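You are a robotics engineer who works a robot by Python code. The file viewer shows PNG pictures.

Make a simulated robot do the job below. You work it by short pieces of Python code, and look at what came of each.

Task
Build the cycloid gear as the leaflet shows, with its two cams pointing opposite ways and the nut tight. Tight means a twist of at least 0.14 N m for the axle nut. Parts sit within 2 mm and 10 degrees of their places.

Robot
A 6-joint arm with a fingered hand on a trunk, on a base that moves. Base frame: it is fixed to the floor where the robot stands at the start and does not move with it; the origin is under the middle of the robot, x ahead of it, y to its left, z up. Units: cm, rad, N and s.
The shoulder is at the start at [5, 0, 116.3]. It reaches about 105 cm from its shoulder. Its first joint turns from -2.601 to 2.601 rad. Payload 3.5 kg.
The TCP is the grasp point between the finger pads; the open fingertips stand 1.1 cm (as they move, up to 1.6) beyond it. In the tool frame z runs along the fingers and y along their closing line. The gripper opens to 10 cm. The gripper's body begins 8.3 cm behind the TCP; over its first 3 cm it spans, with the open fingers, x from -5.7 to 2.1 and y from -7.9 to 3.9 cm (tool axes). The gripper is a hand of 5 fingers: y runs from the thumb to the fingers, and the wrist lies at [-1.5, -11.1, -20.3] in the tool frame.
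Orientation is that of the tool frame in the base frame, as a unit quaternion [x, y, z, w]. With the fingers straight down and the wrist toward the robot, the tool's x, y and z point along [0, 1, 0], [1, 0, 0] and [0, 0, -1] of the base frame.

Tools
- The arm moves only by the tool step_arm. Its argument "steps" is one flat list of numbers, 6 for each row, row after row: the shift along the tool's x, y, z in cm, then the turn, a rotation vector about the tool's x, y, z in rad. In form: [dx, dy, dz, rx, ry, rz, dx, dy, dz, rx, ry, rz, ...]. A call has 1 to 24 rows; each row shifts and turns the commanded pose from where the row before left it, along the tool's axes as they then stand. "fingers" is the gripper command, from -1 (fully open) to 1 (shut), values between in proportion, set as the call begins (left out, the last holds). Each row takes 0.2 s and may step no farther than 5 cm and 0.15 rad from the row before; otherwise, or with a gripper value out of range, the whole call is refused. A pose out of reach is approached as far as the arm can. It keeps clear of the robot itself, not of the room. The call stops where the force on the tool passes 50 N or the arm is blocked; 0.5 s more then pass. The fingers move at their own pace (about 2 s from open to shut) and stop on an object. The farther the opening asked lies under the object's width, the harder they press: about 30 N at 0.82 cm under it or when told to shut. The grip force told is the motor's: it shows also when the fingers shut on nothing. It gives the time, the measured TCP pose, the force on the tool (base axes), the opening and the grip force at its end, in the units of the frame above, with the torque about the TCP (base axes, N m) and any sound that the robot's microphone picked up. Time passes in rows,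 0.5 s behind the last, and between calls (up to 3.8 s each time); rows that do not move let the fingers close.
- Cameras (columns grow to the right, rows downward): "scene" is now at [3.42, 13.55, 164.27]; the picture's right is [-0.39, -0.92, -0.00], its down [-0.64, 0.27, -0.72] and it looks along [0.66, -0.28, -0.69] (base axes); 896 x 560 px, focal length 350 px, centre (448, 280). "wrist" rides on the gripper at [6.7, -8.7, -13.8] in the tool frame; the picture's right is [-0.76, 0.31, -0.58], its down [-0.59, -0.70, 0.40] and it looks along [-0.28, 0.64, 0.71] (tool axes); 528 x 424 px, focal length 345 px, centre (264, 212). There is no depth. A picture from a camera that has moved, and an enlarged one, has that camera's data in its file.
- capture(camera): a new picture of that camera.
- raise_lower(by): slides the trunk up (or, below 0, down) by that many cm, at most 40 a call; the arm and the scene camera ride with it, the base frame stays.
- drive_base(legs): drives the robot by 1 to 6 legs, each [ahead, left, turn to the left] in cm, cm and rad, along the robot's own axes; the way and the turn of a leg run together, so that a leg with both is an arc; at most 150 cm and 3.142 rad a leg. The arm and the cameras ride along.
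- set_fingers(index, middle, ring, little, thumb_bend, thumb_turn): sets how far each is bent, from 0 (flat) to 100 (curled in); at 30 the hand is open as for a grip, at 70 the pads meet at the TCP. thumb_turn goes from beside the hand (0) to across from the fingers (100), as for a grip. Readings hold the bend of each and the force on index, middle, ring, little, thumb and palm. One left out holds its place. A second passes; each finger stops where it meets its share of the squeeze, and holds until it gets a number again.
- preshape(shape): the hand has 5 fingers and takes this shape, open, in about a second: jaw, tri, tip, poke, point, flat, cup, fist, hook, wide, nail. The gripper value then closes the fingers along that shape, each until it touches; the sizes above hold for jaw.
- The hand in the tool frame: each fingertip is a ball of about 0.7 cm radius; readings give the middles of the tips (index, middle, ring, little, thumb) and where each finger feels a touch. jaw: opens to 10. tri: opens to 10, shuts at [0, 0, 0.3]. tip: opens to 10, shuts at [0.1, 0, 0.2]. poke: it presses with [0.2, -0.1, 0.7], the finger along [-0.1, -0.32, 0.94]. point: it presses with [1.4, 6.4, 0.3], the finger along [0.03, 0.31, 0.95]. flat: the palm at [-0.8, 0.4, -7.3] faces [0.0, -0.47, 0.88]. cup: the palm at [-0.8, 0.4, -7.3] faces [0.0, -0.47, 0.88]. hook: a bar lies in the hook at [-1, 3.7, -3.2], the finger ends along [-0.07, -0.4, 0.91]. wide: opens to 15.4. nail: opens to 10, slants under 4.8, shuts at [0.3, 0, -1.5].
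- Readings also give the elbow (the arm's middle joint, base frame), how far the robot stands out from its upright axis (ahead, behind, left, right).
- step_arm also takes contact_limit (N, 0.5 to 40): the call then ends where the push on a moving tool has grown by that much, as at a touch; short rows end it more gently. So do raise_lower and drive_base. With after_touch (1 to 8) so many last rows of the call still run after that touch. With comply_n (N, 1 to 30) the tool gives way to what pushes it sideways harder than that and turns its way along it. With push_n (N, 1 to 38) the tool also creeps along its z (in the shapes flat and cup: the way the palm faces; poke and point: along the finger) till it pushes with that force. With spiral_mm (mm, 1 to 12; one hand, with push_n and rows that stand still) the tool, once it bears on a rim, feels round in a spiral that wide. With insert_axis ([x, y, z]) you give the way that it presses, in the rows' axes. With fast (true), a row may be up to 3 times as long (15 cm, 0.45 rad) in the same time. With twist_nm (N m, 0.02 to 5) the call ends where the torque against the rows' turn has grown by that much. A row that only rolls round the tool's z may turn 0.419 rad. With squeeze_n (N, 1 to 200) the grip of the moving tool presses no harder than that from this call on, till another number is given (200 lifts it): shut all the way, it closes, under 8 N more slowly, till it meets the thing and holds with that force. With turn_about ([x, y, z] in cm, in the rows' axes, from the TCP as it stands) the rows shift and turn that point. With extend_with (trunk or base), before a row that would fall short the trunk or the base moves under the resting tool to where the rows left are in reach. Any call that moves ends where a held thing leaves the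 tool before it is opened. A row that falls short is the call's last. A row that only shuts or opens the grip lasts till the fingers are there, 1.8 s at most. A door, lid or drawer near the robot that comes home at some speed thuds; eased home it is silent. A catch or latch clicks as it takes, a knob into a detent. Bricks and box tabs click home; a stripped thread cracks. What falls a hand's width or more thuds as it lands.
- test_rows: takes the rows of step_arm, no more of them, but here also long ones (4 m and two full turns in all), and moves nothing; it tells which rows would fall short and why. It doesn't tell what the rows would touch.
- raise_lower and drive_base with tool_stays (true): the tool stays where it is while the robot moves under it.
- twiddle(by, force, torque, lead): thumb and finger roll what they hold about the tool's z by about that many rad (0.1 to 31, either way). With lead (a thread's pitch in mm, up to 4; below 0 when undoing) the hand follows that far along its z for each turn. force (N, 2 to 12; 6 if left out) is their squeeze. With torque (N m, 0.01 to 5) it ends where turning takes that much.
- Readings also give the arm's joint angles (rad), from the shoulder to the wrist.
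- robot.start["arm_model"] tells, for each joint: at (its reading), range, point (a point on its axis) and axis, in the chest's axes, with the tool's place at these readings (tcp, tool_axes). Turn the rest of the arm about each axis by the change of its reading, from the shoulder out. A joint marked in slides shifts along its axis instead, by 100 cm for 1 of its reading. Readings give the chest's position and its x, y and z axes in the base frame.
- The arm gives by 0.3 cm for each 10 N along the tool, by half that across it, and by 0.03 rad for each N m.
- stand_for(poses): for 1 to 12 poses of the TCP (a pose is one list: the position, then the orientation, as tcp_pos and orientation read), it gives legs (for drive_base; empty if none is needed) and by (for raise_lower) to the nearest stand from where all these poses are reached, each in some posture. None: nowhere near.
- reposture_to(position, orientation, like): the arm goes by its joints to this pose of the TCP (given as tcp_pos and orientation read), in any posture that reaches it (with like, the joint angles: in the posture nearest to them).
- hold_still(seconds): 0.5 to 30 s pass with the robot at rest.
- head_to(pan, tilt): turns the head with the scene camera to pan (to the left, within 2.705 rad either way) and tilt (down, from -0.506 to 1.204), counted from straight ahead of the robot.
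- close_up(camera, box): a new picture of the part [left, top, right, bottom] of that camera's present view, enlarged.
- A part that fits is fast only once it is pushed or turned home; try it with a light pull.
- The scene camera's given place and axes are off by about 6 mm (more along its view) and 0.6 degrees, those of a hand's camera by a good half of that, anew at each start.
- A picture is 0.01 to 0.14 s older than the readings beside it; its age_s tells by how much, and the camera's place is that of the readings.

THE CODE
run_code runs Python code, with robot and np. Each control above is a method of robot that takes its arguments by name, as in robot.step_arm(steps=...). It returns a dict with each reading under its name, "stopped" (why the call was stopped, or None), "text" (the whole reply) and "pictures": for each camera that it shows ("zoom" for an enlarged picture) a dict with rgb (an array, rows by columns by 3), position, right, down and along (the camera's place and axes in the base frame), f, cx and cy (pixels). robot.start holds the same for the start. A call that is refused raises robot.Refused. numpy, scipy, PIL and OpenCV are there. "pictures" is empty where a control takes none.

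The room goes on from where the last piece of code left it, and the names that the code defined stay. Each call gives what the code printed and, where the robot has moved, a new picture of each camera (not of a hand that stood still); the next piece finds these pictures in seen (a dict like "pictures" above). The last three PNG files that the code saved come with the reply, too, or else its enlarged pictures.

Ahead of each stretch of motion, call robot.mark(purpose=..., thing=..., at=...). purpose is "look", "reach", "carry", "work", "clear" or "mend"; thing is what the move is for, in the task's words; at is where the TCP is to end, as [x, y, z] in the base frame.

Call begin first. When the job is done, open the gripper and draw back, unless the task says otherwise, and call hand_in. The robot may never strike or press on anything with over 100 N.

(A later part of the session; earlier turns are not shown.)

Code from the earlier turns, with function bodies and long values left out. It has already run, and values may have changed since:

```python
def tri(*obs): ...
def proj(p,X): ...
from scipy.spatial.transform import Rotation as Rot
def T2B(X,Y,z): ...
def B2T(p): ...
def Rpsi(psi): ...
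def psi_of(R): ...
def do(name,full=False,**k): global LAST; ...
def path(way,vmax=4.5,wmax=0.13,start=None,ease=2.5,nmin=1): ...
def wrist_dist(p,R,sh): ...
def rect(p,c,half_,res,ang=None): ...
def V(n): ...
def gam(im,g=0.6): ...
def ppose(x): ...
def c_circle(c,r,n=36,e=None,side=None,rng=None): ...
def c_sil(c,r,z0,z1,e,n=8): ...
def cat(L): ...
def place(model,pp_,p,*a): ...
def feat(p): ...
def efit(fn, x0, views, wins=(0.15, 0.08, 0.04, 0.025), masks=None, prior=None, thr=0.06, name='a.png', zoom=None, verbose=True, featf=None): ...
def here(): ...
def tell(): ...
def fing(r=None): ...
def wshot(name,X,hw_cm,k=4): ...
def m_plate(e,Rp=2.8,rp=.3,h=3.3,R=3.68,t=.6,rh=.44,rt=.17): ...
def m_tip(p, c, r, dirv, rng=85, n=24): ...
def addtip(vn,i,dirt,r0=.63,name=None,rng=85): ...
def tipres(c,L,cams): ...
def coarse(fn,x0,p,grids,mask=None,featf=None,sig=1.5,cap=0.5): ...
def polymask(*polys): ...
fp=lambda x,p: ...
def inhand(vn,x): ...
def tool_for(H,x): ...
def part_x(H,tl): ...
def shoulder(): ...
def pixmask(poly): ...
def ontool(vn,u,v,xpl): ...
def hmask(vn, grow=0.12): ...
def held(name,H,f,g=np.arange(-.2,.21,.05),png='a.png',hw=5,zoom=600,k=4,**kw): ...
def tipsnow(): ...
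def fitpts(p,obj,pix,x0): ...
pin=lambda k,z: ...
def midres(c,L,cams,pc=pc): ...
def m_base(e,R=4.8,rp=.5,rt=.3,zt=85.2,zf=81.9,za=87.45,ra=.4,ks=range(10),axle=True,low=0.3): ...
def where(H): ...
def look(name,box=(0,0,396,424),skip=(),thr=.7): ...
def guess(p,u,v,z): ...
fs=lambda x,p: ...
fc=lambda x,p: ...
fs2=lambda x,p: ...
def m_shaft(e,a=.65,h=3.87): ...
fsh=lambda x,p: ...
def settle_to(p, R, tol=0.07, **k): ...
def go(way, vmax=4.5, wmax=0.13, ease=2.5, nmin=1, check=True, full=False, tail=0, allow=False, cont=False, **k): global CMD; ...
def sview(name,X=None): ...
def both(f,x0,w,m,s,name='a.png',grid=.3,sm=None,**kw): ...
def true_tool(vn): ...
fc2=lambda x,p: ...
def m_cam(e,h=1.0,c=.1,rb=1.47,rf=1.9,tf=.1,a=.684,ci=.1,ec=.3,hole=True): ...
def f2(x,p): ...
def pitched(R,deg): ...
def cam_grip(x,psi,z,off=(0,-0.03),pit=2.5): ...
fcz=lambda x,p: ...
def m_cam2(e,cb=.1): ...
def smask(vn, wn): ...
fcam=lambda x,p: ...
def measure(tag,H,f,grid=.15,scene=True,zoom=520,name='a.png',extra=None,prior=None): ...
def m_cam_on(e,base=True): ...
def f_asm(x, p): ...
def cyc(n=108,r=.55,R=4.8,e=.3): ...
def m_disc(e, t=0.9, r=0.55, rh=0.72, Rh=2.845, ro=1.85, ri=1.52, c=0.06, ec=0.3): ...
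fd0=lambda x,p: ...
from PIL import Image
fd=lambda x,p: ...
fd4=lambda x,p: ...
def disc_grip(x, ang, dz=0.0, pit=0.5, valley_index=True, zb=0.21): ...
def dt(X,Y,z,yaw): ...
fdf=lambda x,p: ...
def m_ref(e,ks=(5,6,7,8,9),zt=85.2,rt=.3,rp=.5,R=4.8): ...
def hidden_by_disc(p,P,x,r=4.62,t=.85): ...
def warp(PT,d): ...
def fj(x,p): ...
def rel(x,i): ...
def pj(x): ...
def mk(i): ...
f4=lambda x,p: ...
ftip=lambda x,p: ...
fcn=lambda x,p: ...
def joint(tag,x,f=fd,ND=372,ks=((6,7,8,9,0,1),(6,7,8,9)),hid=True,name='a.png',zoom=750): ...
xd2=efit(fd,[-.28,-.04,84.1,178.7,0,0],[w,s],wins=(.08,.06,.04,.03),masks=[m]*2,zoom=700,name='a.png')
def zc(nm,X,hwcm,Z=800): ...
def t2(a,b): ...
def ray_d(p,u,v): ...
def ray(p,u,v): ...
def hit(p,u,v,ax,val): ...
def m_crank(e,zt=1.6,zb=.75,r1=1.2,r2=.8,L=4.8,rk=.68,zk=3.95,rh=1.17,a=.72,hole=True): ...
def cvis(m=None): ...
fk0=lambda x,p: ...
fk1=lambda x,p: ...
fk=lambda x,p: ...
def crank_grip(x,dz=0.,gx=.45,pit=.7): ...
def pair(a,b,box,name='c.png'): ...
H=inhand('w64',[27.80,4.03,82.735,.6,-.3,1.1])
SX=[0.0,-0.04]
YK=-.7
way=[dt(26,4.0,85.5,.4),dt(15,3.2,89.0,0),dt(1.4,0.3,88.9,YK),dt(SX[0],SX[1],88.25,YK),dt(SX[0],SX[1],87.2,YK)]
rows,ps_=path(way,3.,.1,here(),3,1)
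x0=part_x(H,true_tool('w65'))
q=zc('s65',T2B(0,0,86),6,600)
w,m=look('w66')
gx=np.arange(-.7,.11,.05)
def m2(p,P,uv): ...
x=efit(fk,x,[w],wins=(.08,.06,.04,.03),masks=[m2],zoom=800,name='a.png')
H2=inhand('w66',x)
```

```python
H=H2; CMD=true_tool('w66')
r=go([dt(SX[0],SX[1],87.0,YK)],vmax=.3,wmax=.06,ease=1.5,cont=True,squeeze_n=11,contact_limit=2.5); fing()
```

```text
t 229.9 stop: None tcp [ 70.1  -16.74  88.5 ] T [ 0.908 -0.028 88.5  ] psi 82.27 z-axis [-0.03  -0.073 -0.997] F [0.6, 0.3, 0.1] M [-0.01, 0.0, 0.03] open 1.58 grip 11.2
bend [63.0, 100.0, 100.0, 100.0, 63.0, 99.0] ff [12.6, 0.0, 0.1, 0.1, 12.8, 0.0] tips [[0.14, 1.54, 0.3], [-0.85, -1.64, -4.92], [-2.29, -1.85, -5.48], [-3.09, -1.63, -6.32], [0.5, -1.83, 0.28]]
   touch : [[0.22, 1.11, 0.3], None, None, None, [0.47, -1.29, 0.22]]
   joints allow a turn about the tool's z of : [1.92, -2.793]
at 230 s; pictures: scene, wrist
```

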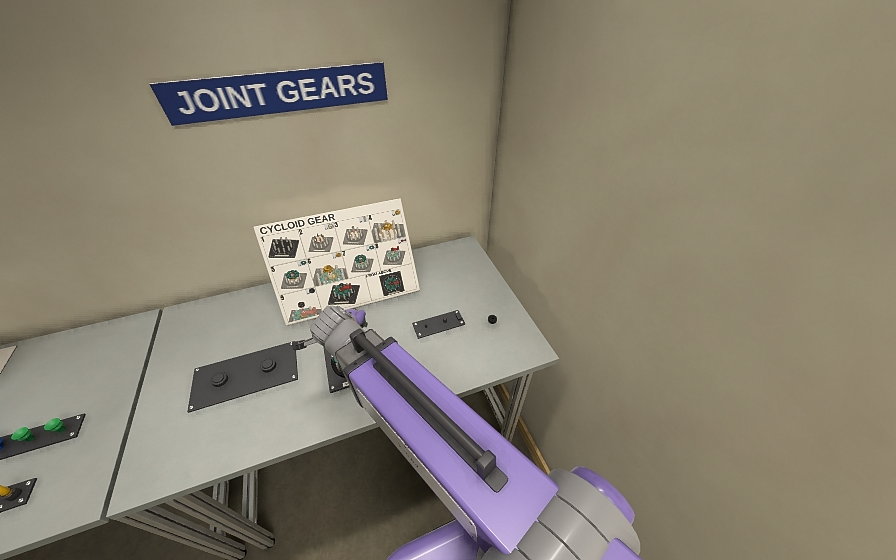

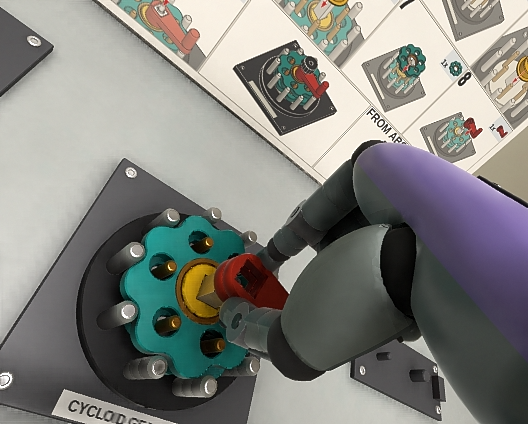

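```python
def kmeas(tag,H,prev=None):
    w,m=look('w'+tag); x0=part_x(H,true_tool('w'+tag)); print('expected',x0)
    gx=np.arange(-.35,.36,.05)
    x=coarse(fk,x0,w,[(0,gx),(1,np.arange(-.2,.21,.05)),(3,np.arange(-8,9,2))],cvis(m))
    x=efit(fk,x,[w],wins=(.08,.06,.04,.03),masks=[cvis(m)],zoom=800,name='a.png')
    H2=inhand('w'+tag,x); print('in hand',H2[0],H2[1][:,2],H2[1][:,0],'turn',np.degrees(Rot.from_matrix(H2[1]@H[1].T).as_rotvec()))
    # check of the camera's place on the seated upper disc
    xd=efit(fd,xd2,[w],wins=(.08,.06,.04,.03),masks=[lambda p,P,uv:m(p,P,uv)&(np.linalg.norm(uv-proj(p,T2B(1,0,x[2]+.8)),axis=1)>170)],zoom=600,name='b.png'); print('disc seen minus known',xd-xd2)
    if prev: pair(prev,'w'+tag,(840,960,1240,1340))
    return x,H2
x,H2=kmeas('67',H,'w66')
```

```text
w67 marks ['bBL', 'dBR']
  view shift [-0.064 -0.026 -0.032] [ 0.016 -0.031  0.008]
expected [ 0.036 -0.043 87.016 -0.589  0.018  0.136]
  pts 222 matched 85 inliers 83 rms mm 0.050
  x [  0.061   0.104  87.048 -16.896   2.448   0.047] 
  sd [0.034 0.038 0.051 0.45  0.594 0.407]
in hand [ 0.922 -0.013  1.435] [-0.085 -0.046 -0.995] [-0.983 -0.162  0.091] turn [-1.042  0.639 16.438]
  pts 372 matched 239 inliers 230 rms mm 0.077
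  x [ -0.274  -0.004  84.073 178.533  -0.172  -0.053] 
  sd [0.006 0.005 0.012 0.065 0.133 0.178]
disc seen minus known [-0.013  0.023 -0.002  0.091 -0.077  0.29 ]
at 230 s; pictures: a.png, b.png, c.png
```

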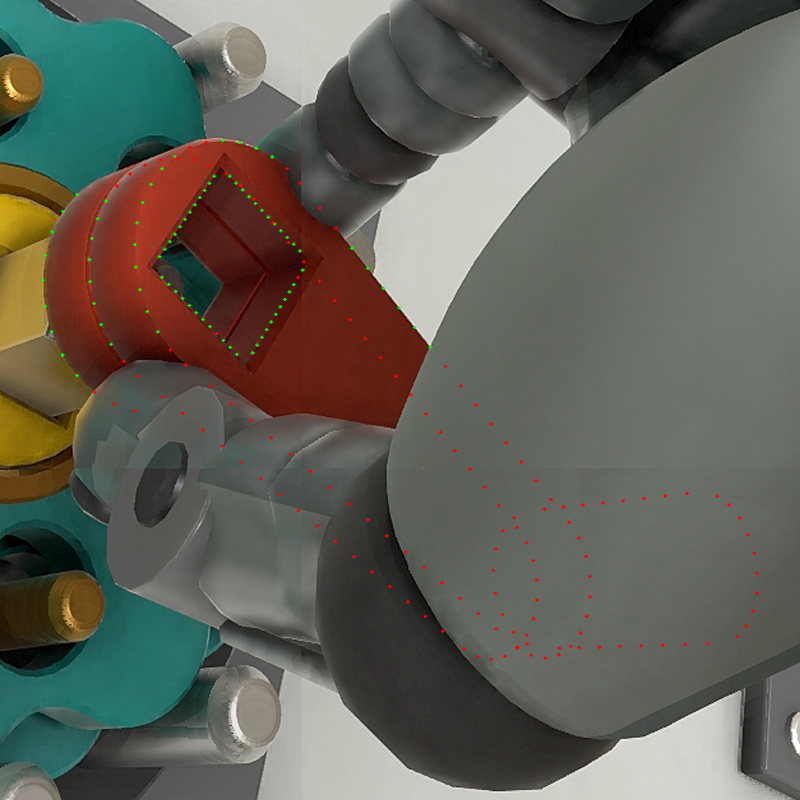

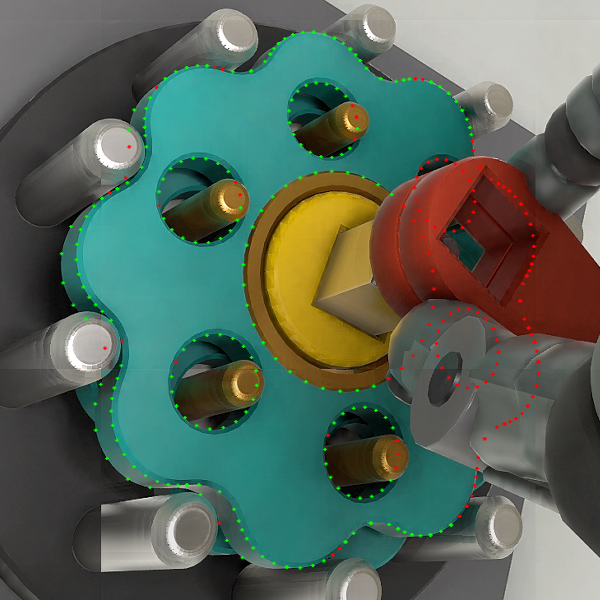

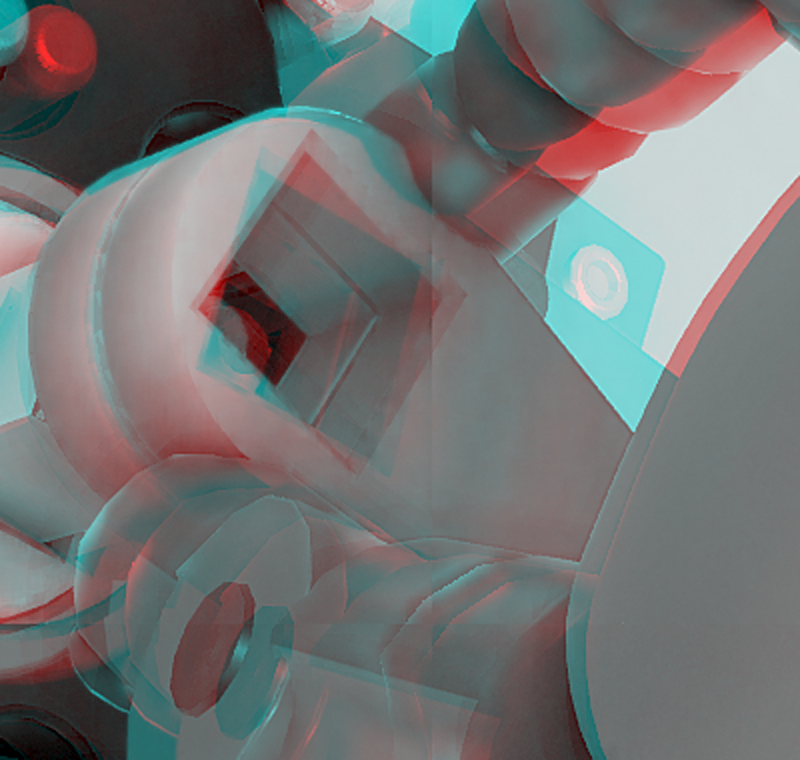

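```python
robot.mark(purpose='mend',thing='crank',at=[float(v) for v in here()[0]])
r=do('hold_still',seconds=0.8); fing(); H=H2
```

```text
t 230.7 stop: None tcp [ 70.1  -16.74  88.5 ] T [ 0.9   -0.022 88.5  ] psi 82.42 z-axis [-0.033 -0.073 -0.997] F [-0.6, 1.1, -0.7] M [-0.03, 0.01, 0.02] open 1.59 grip 10.4
bend [63.0, 100.0, 100.0, 100.0, 62.0, 100.0] ff [12.8, 0.0, 0.0, 0.0, 12.8, 0.1] tips [[0.14, 1.54, 0.3], [-0.85, -1.64, -4.92], [-2.29, -1.85, -5.48], [-3.09, -1.63, -6.32], [0.29, -1.81, 0.3]]
   mean force : [0.26, 0.12, -0.22]
   touch : [[0.12, 1.09, 0.28], None, None, None, [0.28, -1.42, 0.27]]
at 231 s; pictures: scene, wrist
```

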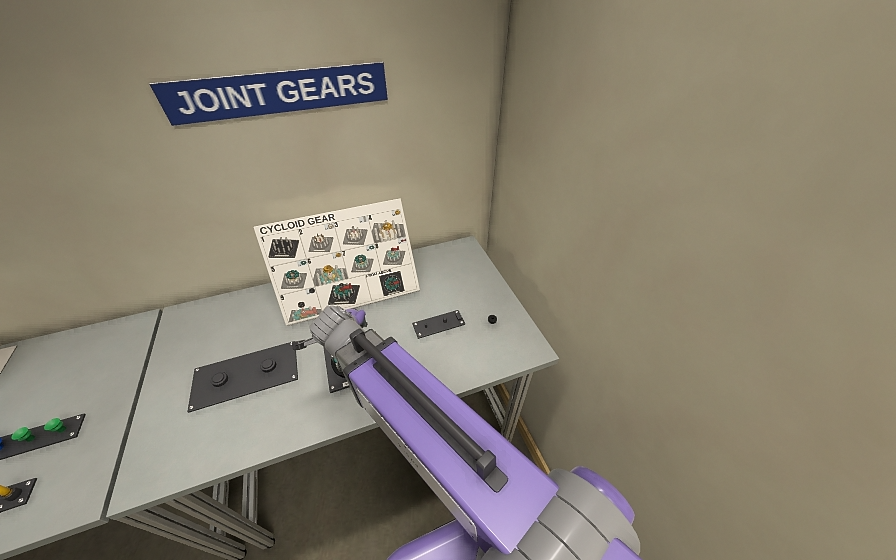

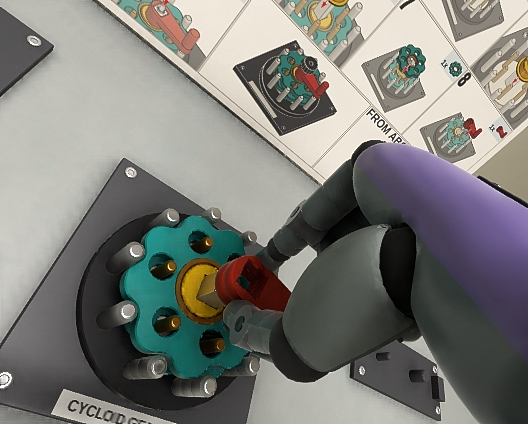

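```python
x,H2=kmeas('68',H,'w67')
```

```text
w68 marks ['bBL', 'dBR']
  view shift [-0.044 -0.015 -0.023] [ 0.011 -0.025  0.003]
expected [  0.074   0.109  87.054 -16.858   2.436   0.014]
  pts 222 matched 86 inliers 84 rms mm 0.053
  x [  0.187   0.034  87.063 -12.298   1.557  -0.798] 
  sd [0.034 0.035 0.049 0.44  0.566 0.455]
in hand [ 0.8   -0.072  1.436] [-0.069 -0.033 -0.997] [-0.994 -0.083  0.072] turn [ 0.413 -1.099 -4.583]
  pts 372 matched 243 inliers 231 rms mm 0.074
  x [ -0.276  -0.001  84.072 178.527  -0.169   0.05 ] 
  sd [0.006 0.005 0.012 0.066 0.126 0.17 ]
disc seen minus known [-0.015  0.025 -0.003  0.085 -0.074  0.393]
at 231 s; pictures: a.png, b.png, c.png
```

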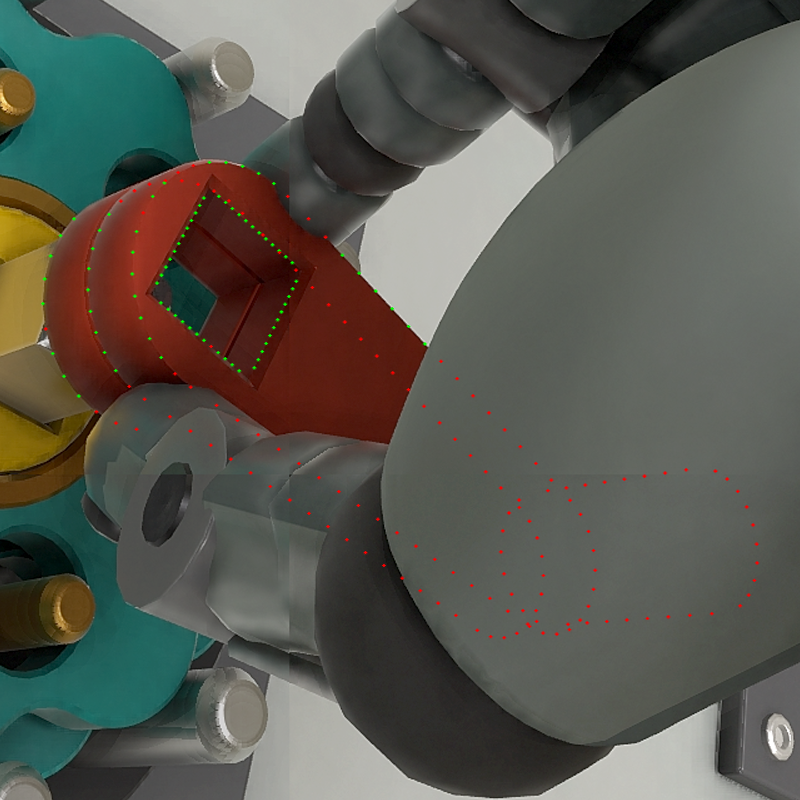

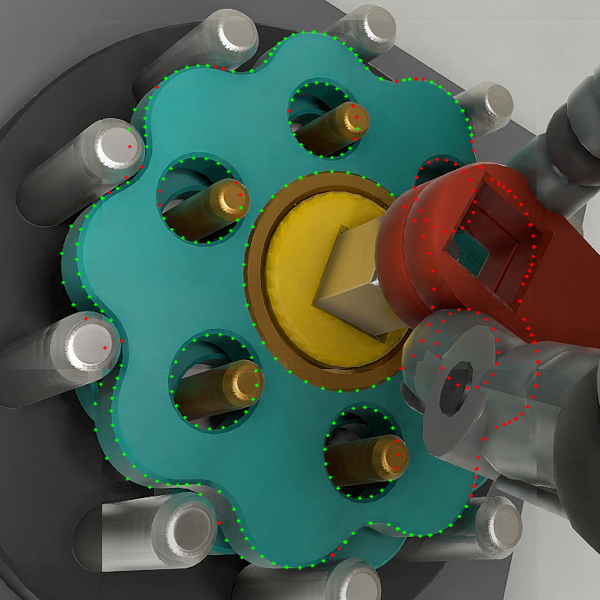

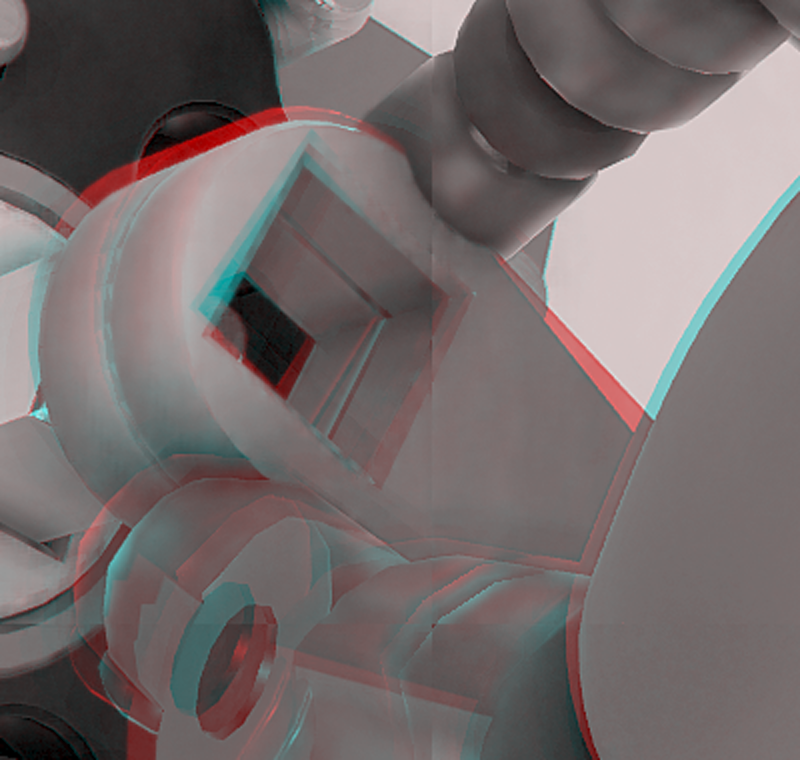

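```python
dR=Rot.from_matrix(H2[1]@H[1].T).as_rotvec()
Hp=(H2[0]+(H2[0]-H[0])*.9*np.array([1,1,0]),Rot.from_rotvec(dR*.9).as_matrix()@H2[1]); print(Hp[0],Hp[1][:,0],Hp[1][:,2])
H=Hp; CMD=true_tool('w68')
r=go([dt(SX[0],SX[1],86.95,YK)],vmax=.3,wmax=.03,ease=1.5,nmin=6,tail=2,cont=True,contact_limit=2.5); fing()
```

```text
[ 0.691 -0.126  1.436] [-0.998 -0.012  0.054] [-0.054 -0.022 -0.998]
t 232.4 stop: None tcp [ 70.26 -16.61  88.46] T [ 0.728  0.104 88.46 ] psi 89.82 z-axis [-0.027 -0.043 -0.999] F [0.4, 0.2, -0.5] M [0.02, -0.02, 0.0] open 1.57 grip 10.7
bend [63.0, 100.0, 100.0, 100.0, 62.0, 100.0] ff [12.9, 0.0, 0.2, 0.0, 12.9, 0.0] tips [[0.14, 1.54, 0.3], [-0.85, -1.64, -4.92], [-2.29, -1.85, -5.48], [-3.09, -1.63, -6.32], [0.02, -1.9, 0.27]]
   mean force : [-0.1, 0.31, -0.31]
   touch : [[0.08, 1.11, 0.3], None, None, None, [0.07, -1.48, 0.26]]
   joints allow a turn about the tool's z of : [2.094, -2.618]
at 232 s; pictures: scene, wrist
```

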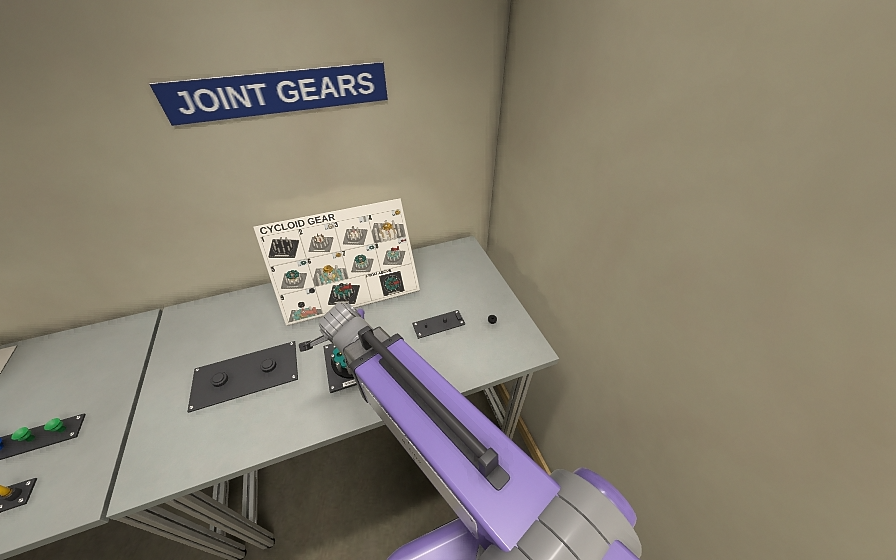

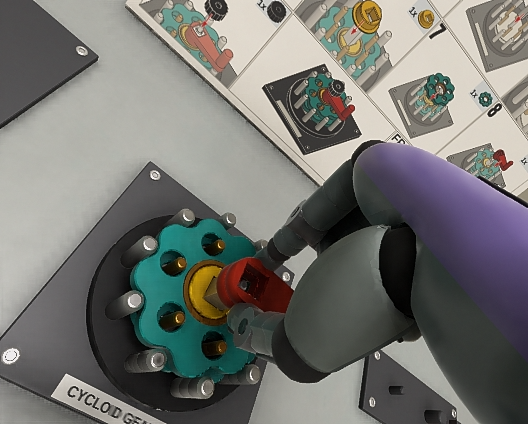

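```python
x,H2=kmeas('69',H,'w68')
```

```text
w69 marks ['bBL', 'bBR', 'bFL', 'dBR', 'cFL']
  view shift [0.015 0.034 0.046] [-0.005  0.001 -0.001]
expected [-0.074 -0.076 86.936 -0.787  0.287  0.23 ]
  pts 222 matched 87 inliers 86 rms mm 0.052
  x [-0.053 -0.064 86.92   0.446  0.857  0.343] 
  sd [0.027 0.033 0.045 0.427 0.507 0.468]
in hand [ 0.67  -0.114  1.453] [-0.056 -0.032 -0.998] [-0.998  0.009  0.055] turn [-0.637  0.08  -1.203]
  pts 372 matched 239 inliers 230 rms mm 0.067
  x [ -0.284  -0.011  84.06  178.494  -0.175  -0.019] 
  sd [0.005 0.006 0.013 0.067 0.128 0.185]
disc seen minus known [-0.023  0.016 -0.015  0.051 -0.08   0.324]
at 232 s; pictures: a.png, b.png, c.png
```

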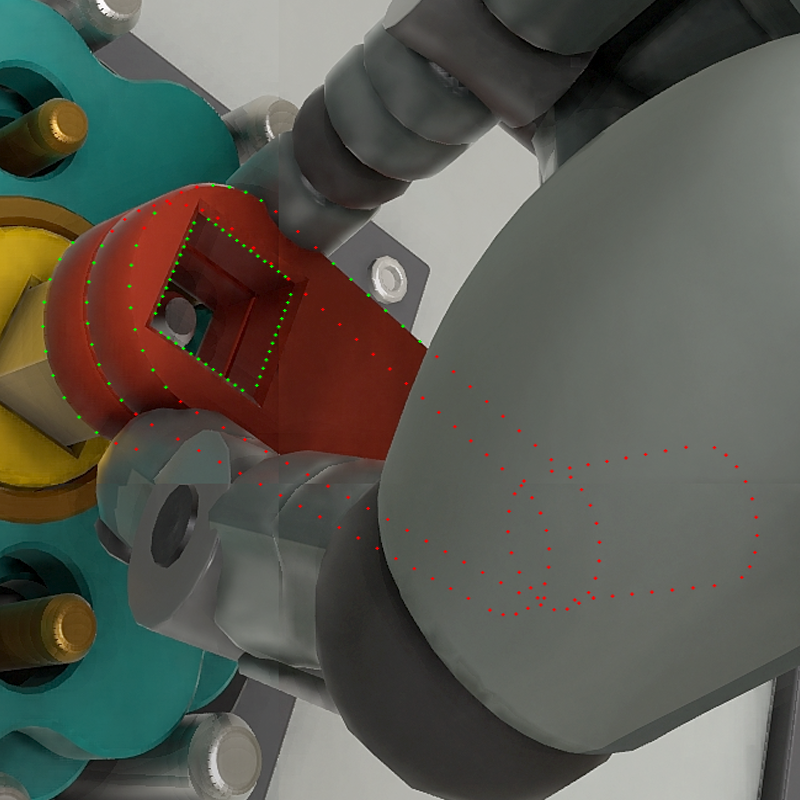

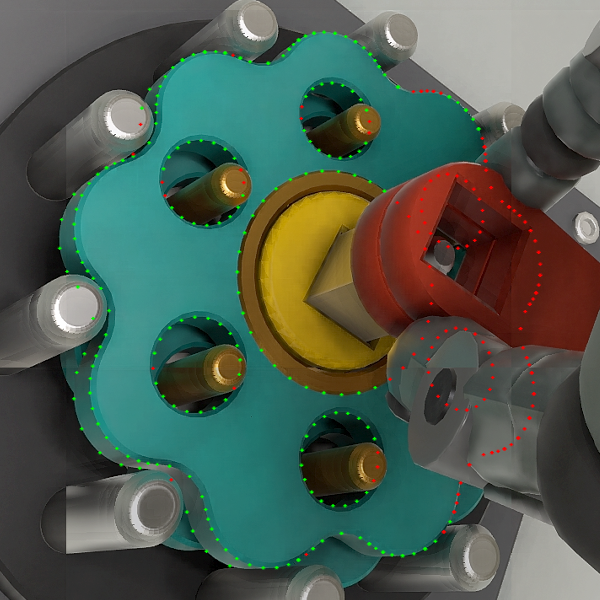

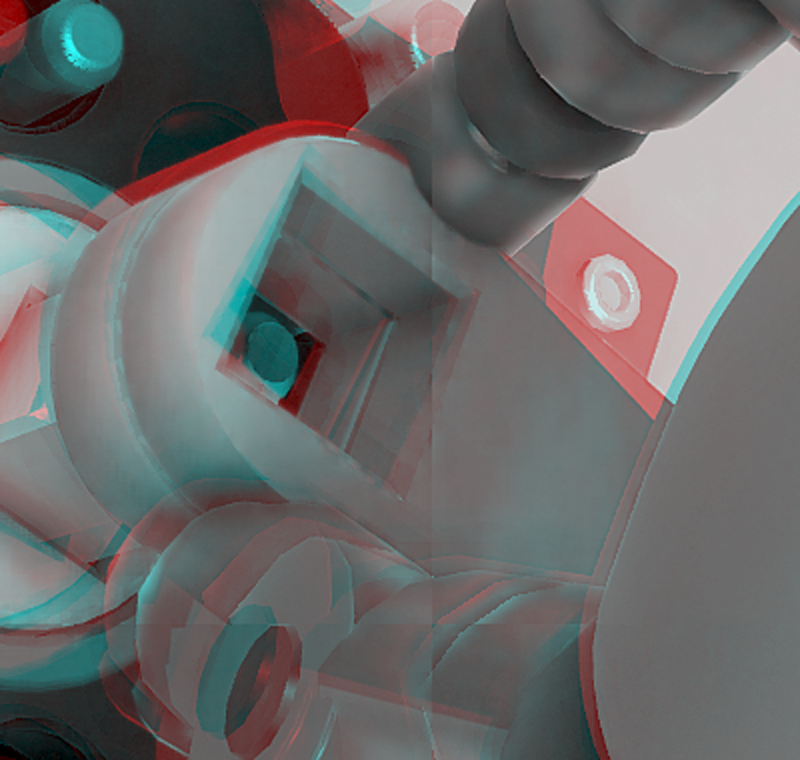

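```python
H=inhand('w69',[x[0]+.02,x[1]-.012,x[2],x[3],.6,.3]); CMD=true_tool('w69')
robot.mark(purpose='carry',thing='crank',at=[float(v) for v in dt(SX[0],SX[1],85.08,YK)[0]])
r=go([dt(SX[0],SX[1],86.72,YK),dt(SX[0],SX[1],86.3,YK),dt(SX[0],SX[1],84.85,YK)],vmax=.18,cont=True,contact_limit=3,allow=True); fing()
```

```text
t 235.9 stop: stopped in row 14: the force on the tool changed by as much as was asked; the commanded pose now lies on the row's line, as far along as the tool got tcp [ 70.27 -16.63  86.47] T [ 0.749  0.115 86.47 ] psi 88.55 z-axis [-0.048 -0.049 -0.998] F [-0.2, 0.7, 0.2] M [0.0, -0.04, 0.01] open 2.27 grip 11.3
bend [62.0, 100.0, 100.0, 100.0, 62.0, 100.0] ff [10.6, 0.1, 0.0, 0.1, 11.6, 0.1] tips [[-0.01, 1.78, 0.29], [-0.85, -1.64, -4.92], [-2.29, -1.85, -5.48], [-3.09, -1.63, -6.32], [-0.03, -1.71, 0.26]]
   touch : [[0.16, 1.15, 0.29], None, None, None, [0.13, -1.23, 0.23]]
   joints allow a turn about the tool's z of : [2.094, -2.793]
   stopped in row 14 : the force on the tool changed by as much as was asked; the commanded pose now lies on the row's line, as far along as the tool got
at 236 s; pictures: scene, wrist
```

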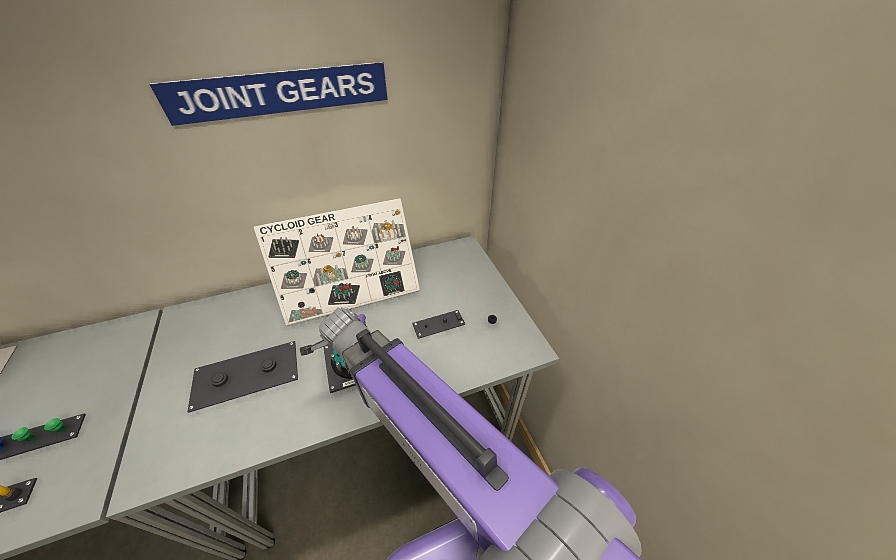

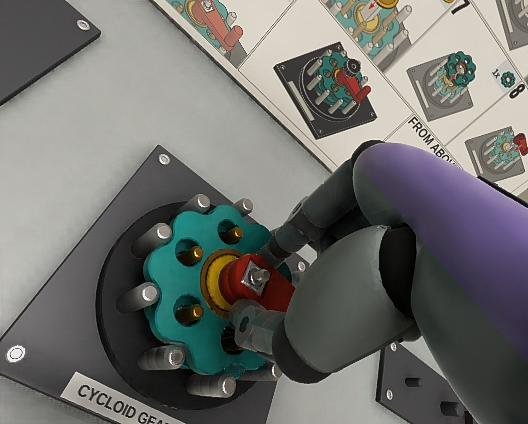

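```python
x,H2=kmeas('70',H,'w69')
```

```text
w70 marks ['bBL', 'bFL', 'dBR', 'cFL']
  view shift [ 0.031 -0.06   0.103] [0.013 0.022 0.008]
expected [ 0.032 -0.166 85.009 -0.805 -0.387 -0.157]
  pts 222 matched 81 inliers 74 rms mm 0.099
  x [ 0.078  0.113 84.861  0.053 -2.344  1.511] 
  sd [0.029 0.038 0.06  0.599 0.511 0.528]
in hand [0.619 0.159 1.595] [-0.083  0.007 -0.997] [-0.996  0.025  0.083] turn [ 1.93   1.612 -1.018]
  pts 372 matched 225 inliers 213 rms mm 0.064
  x [ -0.275  -0.011  84.078 178.493  -0.181   0.063] 
  sd [0.006 0.006 0.012 0.067 0.112 0.172]
disc seen minus known [-0.014  0.015  0.003  0.051 -0.086  0.406]
at 236 s; pictures: a.png, b.png, c.png
```

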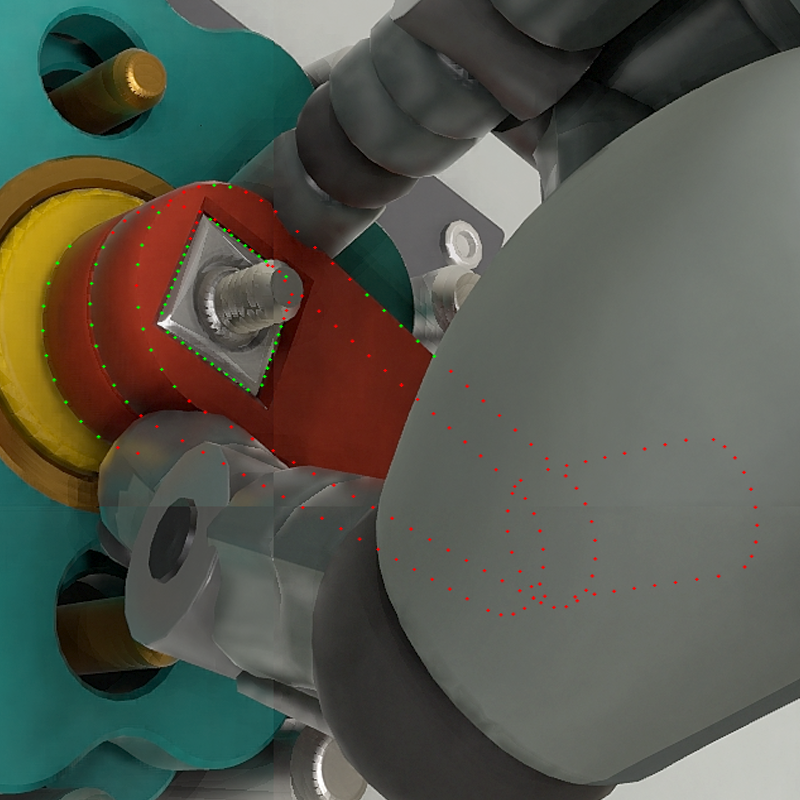

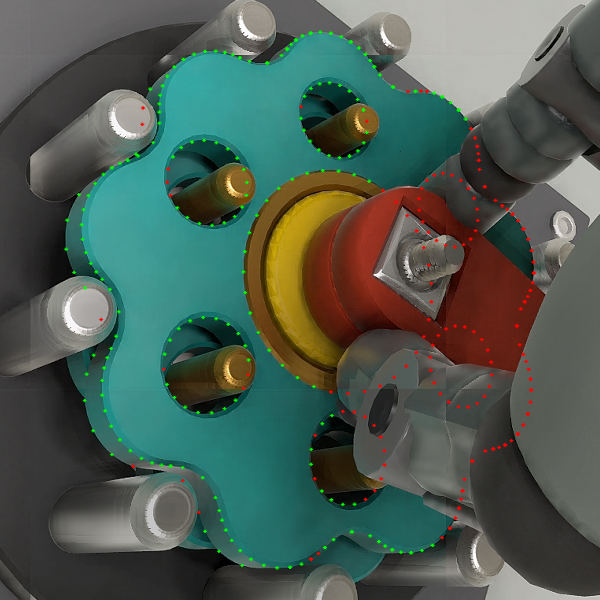

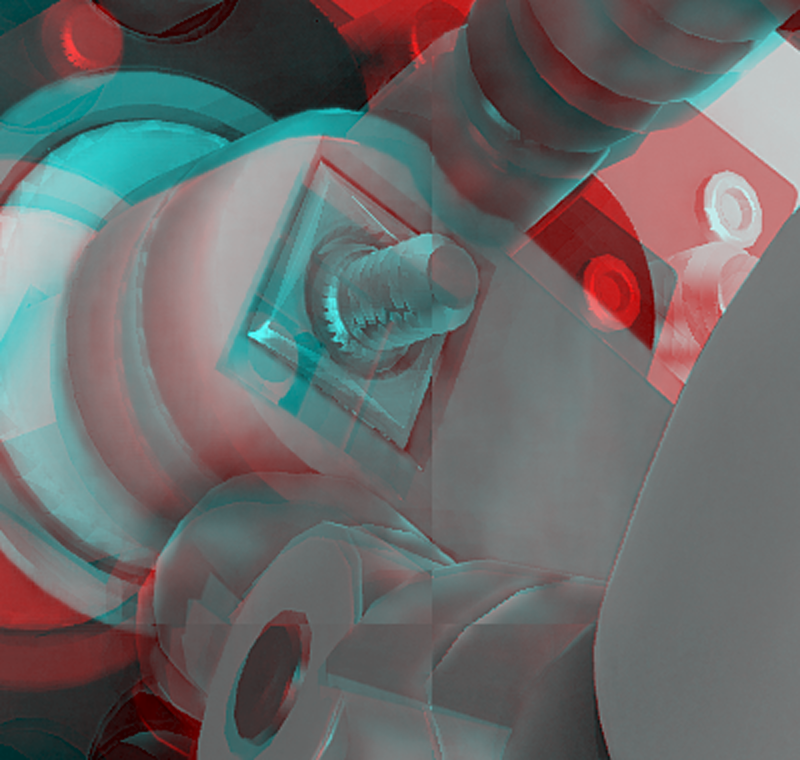

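```python
p,R=here()
robot.mark(purpose='clear',thing='crank',at=[float(v) for v in p+[0,0,4.6]])
r=do('step_arm',steps=[0.]*6,fingers=0.25); fing()
if max(r['finger forces'])<4:
    r=go([(p+[0,0,4.6],Rpsi(90))],vmax=1.3,ease=2); fing()
```

```text
t 237.7 stop: None tcp [ 70.3  -16.63  86.45] T [ 0.747  0.149 86.45 ] psi 88.54 z-axis [-0.048 -0.049 -0.998] F [-0.1, 0.5, 0.0] M [-0.02, 0.01, -0.01] open 3.78 grip 0.0
bend [54.0, 92.0, 94.0, 96.0, 55.0, 100.0] ff [0.0, 0.0, 0.1, 0.0, 0.0, 0.0] tips [[-0.02, 2.55, 0.4], [-0.87, -1.17, -3.36], [-2.31, -1.66, -4.15], [-3.28, -1.59, -4.91], [0.01, -2.7, 0.35]]
   mean force : [-0.29, -0.21, 0.51]
   joints allow a turn about the tool's z of : [2.094, -2.793]
t 239.4 stop: None tcp [ 70.24 -16.51  91.13] T [ 0.646  0.06  91.13 ] psi 89.84 z-axis [ 0.008 -0.007 -1.   ] F [-0.7, -0.4, -0.7] M [-0.01, -0.01, 0.02] open 3.77 grip 0.0
bend [54.0, 91.0, 93.0, 96.0, 55.0, 100.0] ff [0.0, 0.1, 0.0, 0.0, 0.0, 0.0] tips [[0.01, 2.58, 0.39], [-0.92, -1.24, -3.25], [-2.48, -1.62, -4.02], [-3.23, -1.5, -4.85], [0.01, -2.7, 0.35]]
   joints allow a turn about the tool's z of : [2.094, -2.618]
at 239 s; pictures: scene, wrist
```

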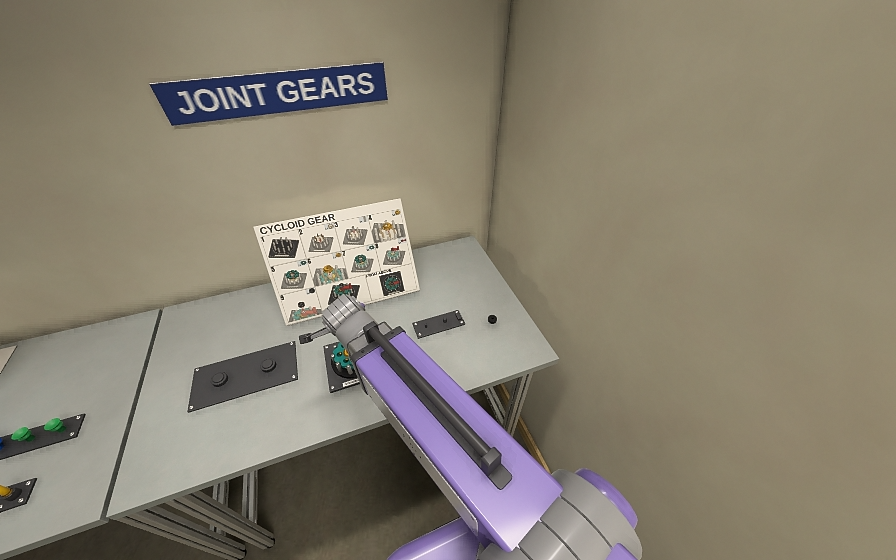

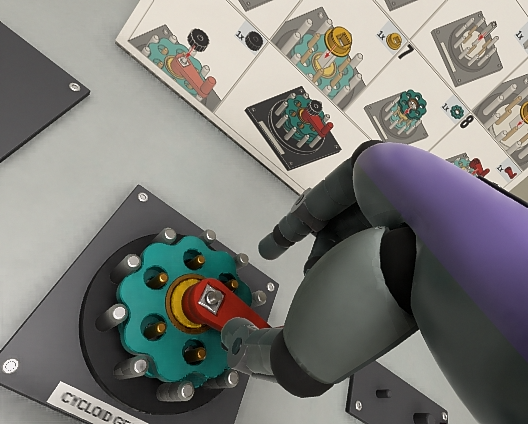

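```python
w,m=look('w71')
xK2=efit(fk,[0,-.04,85.08,-.7,0,0],[w],wins=(.08,.06,.04,.03),masks=[lambda p,P,uv:cvis(m)(p,P,uv)&(np.arange(len(P))<174)],zoom=700,name='a.png',prior=lambda x:np.r_[x[0]/.03,(x[1]+.03)/.03])
s=sview('s71',T2B(25,2,81))
Xn=T2B(41.6,-.3,80.7); tl=[]
for nm in ('s71','w1','w0'):
    tl.append(zc(nm,Xn,2.4,500)['rgb'])
Image.fromarray(gam(np.hstack(tl),.7)).save('b.png')
tl=[zc(nm,T2B(0,0,87.1),.8,500)['rgb'] for nm in ('w71','w53','w46')]
Image.fromarray(np.hstack(tl)).save('c.png')
```

```text
w71 marks ['bBL', 'bBR', 'bFL', 'dBR', 'cFL']
  view shift [-0.005 -0.009  0.048] [ 0.008 -0.001 -0.01 ]
  pts 222 matched 64 inliers 62 rms mm 0.080
  x [-0.058 -0.035 85.163 -1.489  0.195  2.838] 
  sd [0.025 0.031 0.073 0.49  0.486 0.599]
s71 marks ['bBL', 'bFL', 'cBL', 'cFL', 'cFR']
  view shift [ 0.001  0.002 -0.003] [-0.005  0.001 -0.002]
at 239 s; pictures: a.png, b.png, c.png
```

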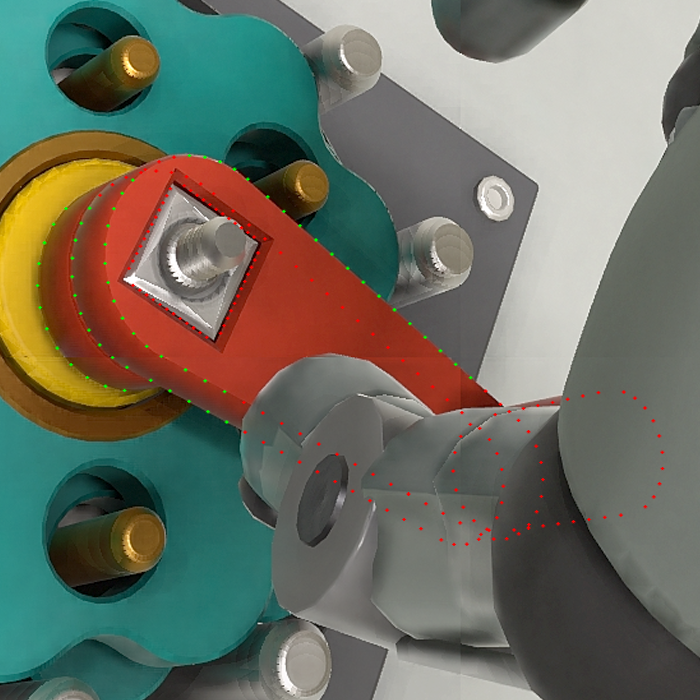

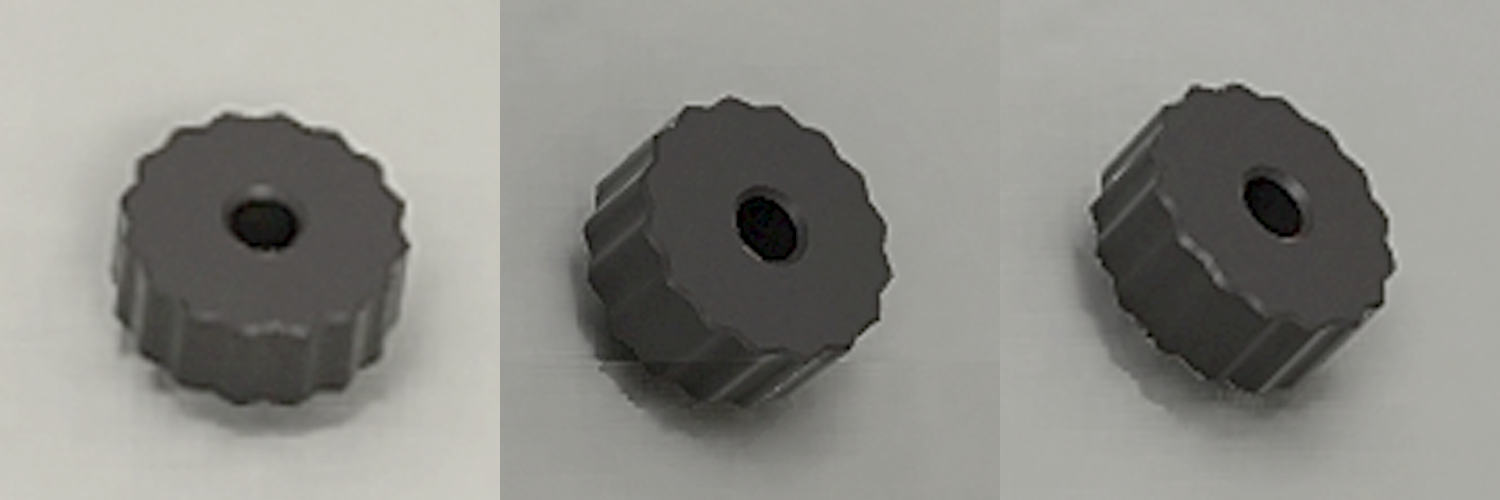

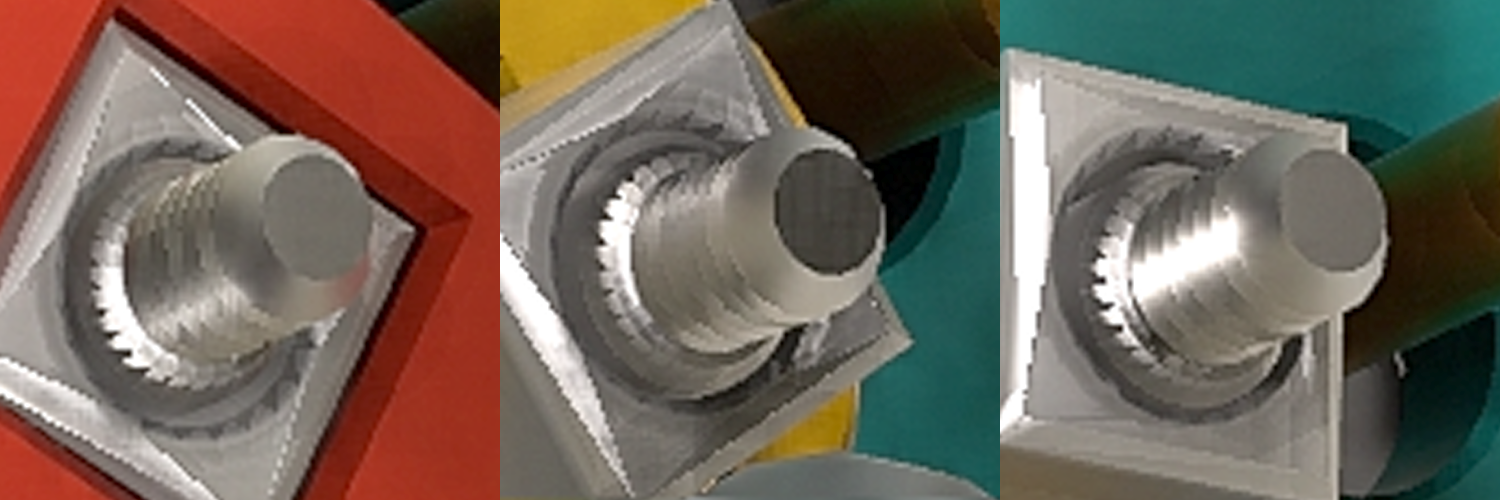

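```python
qs=[zc(nm,Xn,2.4,500) for nm in ('s71','w1','w0')]
X,e=tri((qs[0],264,216),(qs[1],270,222),(qs[2],276,202)); print(B2T(X),e)
tl=[]
for nm in ('s71','w1','w0'):
    im,_=rect(V(nm),X,2.,.008); tl.append(gam(im,.6))
Image.fromarray(np.hstack(tl)).save('a.png')
```

```text
[41.501 -0.639 81.606] [0.022114764947584097, 0.023146140756269067, 0.003276649838810685]
at 239 s; pictures: a.png
```

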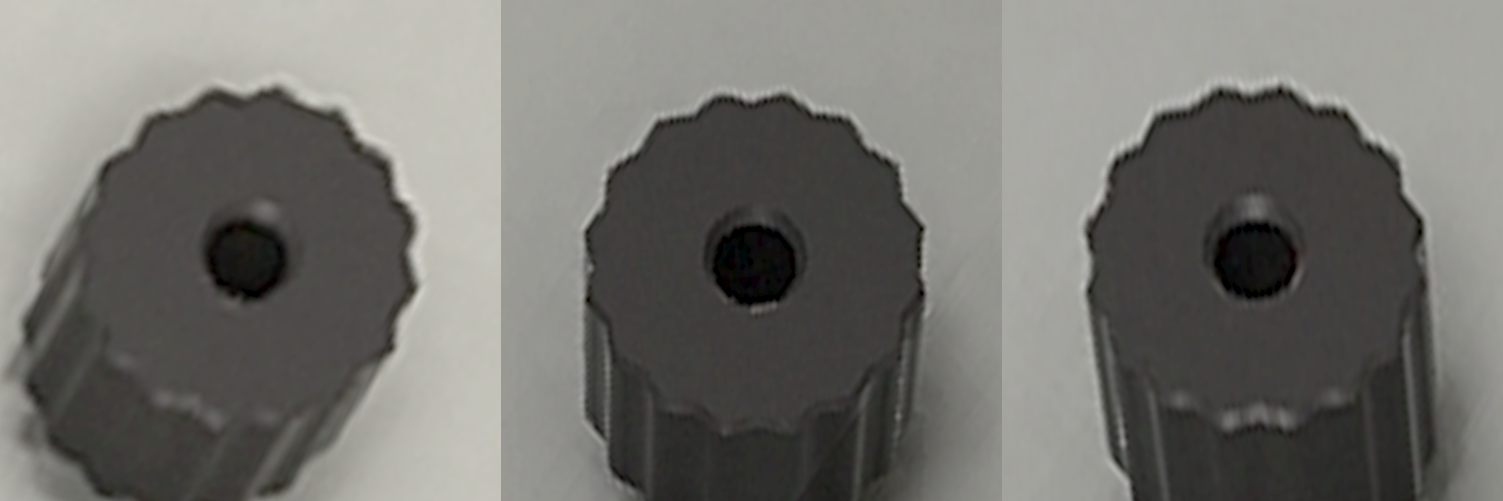

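```python
def m_nut(e,zt=1.6,zb=.35,ro=1.39,ri=1.31,rh=.33,c=.06):
    # origin: centre of the underside; a valley along +x
    a=np.radians(np.arange(64)*5.625+2.8125); k=np.floor(a/np.radians(11.25)).astype(int); a0=k*np.radians(11.25); a1=a0+np.radians(11.25)
    r0=np.where(k%2==0,ri,ro); r1=np.where(k%2==0,ro,ri); A=np.c_[r0*np.cos(a0),r0*np.sin(a0)]; B=np.c_[r1*np.cos(a1),r1*np.sin(a1)]; t=((a-a0)/(a1-a0))[:,None]
    P=A+(B-A)*t; T=np.c_[(B-A)/np.linalg.norm(B-A,axis=1)[:,None],0*a]; N=np.c_[np.cos(a),np.sin(a)]; d=e[:2]-P; facing=(d*N).sum(1)/np.linalg.norm(d,axis=1)
    out=[(np.c_[P,0*a+zt-c],T),(np.c_[P,0*a+zb+c],T),c_circle([0,0,zt-.09],rh,24),c_sil(np.zeros(2),ro-.015,zb+.2,zt-.2,e,8)]
    m_nut.vis=np.r_[facing<-.15,facing>.3,np.ones(24+16,bool)]; return cat(out)
def nvis(m=None): return lambda p,P,uv: m_nut.vis&(m(p,P,uv) if m else True)
fn0=lambda x,p:place(m_nut,ppose([x[0],x[1],80.,x[2]]),p,*x[3:])
xn=efit(fn0,[41.5,-.64,0,1.6,.35,1.39,1.31,.33],[V('s71'),V('w1'),V('w0')],wins=(.2,.12,.08,.05,.04),masks=[nvis()]*3,zoom=500,name='a.png')
```

```text
pts 168 matched 94 inliers 94 rms mm 0.087
  pts 168 matched 94 inliers 72 rms mm 0.238
  pts 168 matched 96 inliers 95 rms mm 0.159
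  x [41.508 -0.657  0.918  1.622  0.407  1.383  1.295  0.329] 
  sd [0.005 0.013 0.694 0.019 0.019 0.007 0.014 0.008]
at 239 s; pictures: a.png
```

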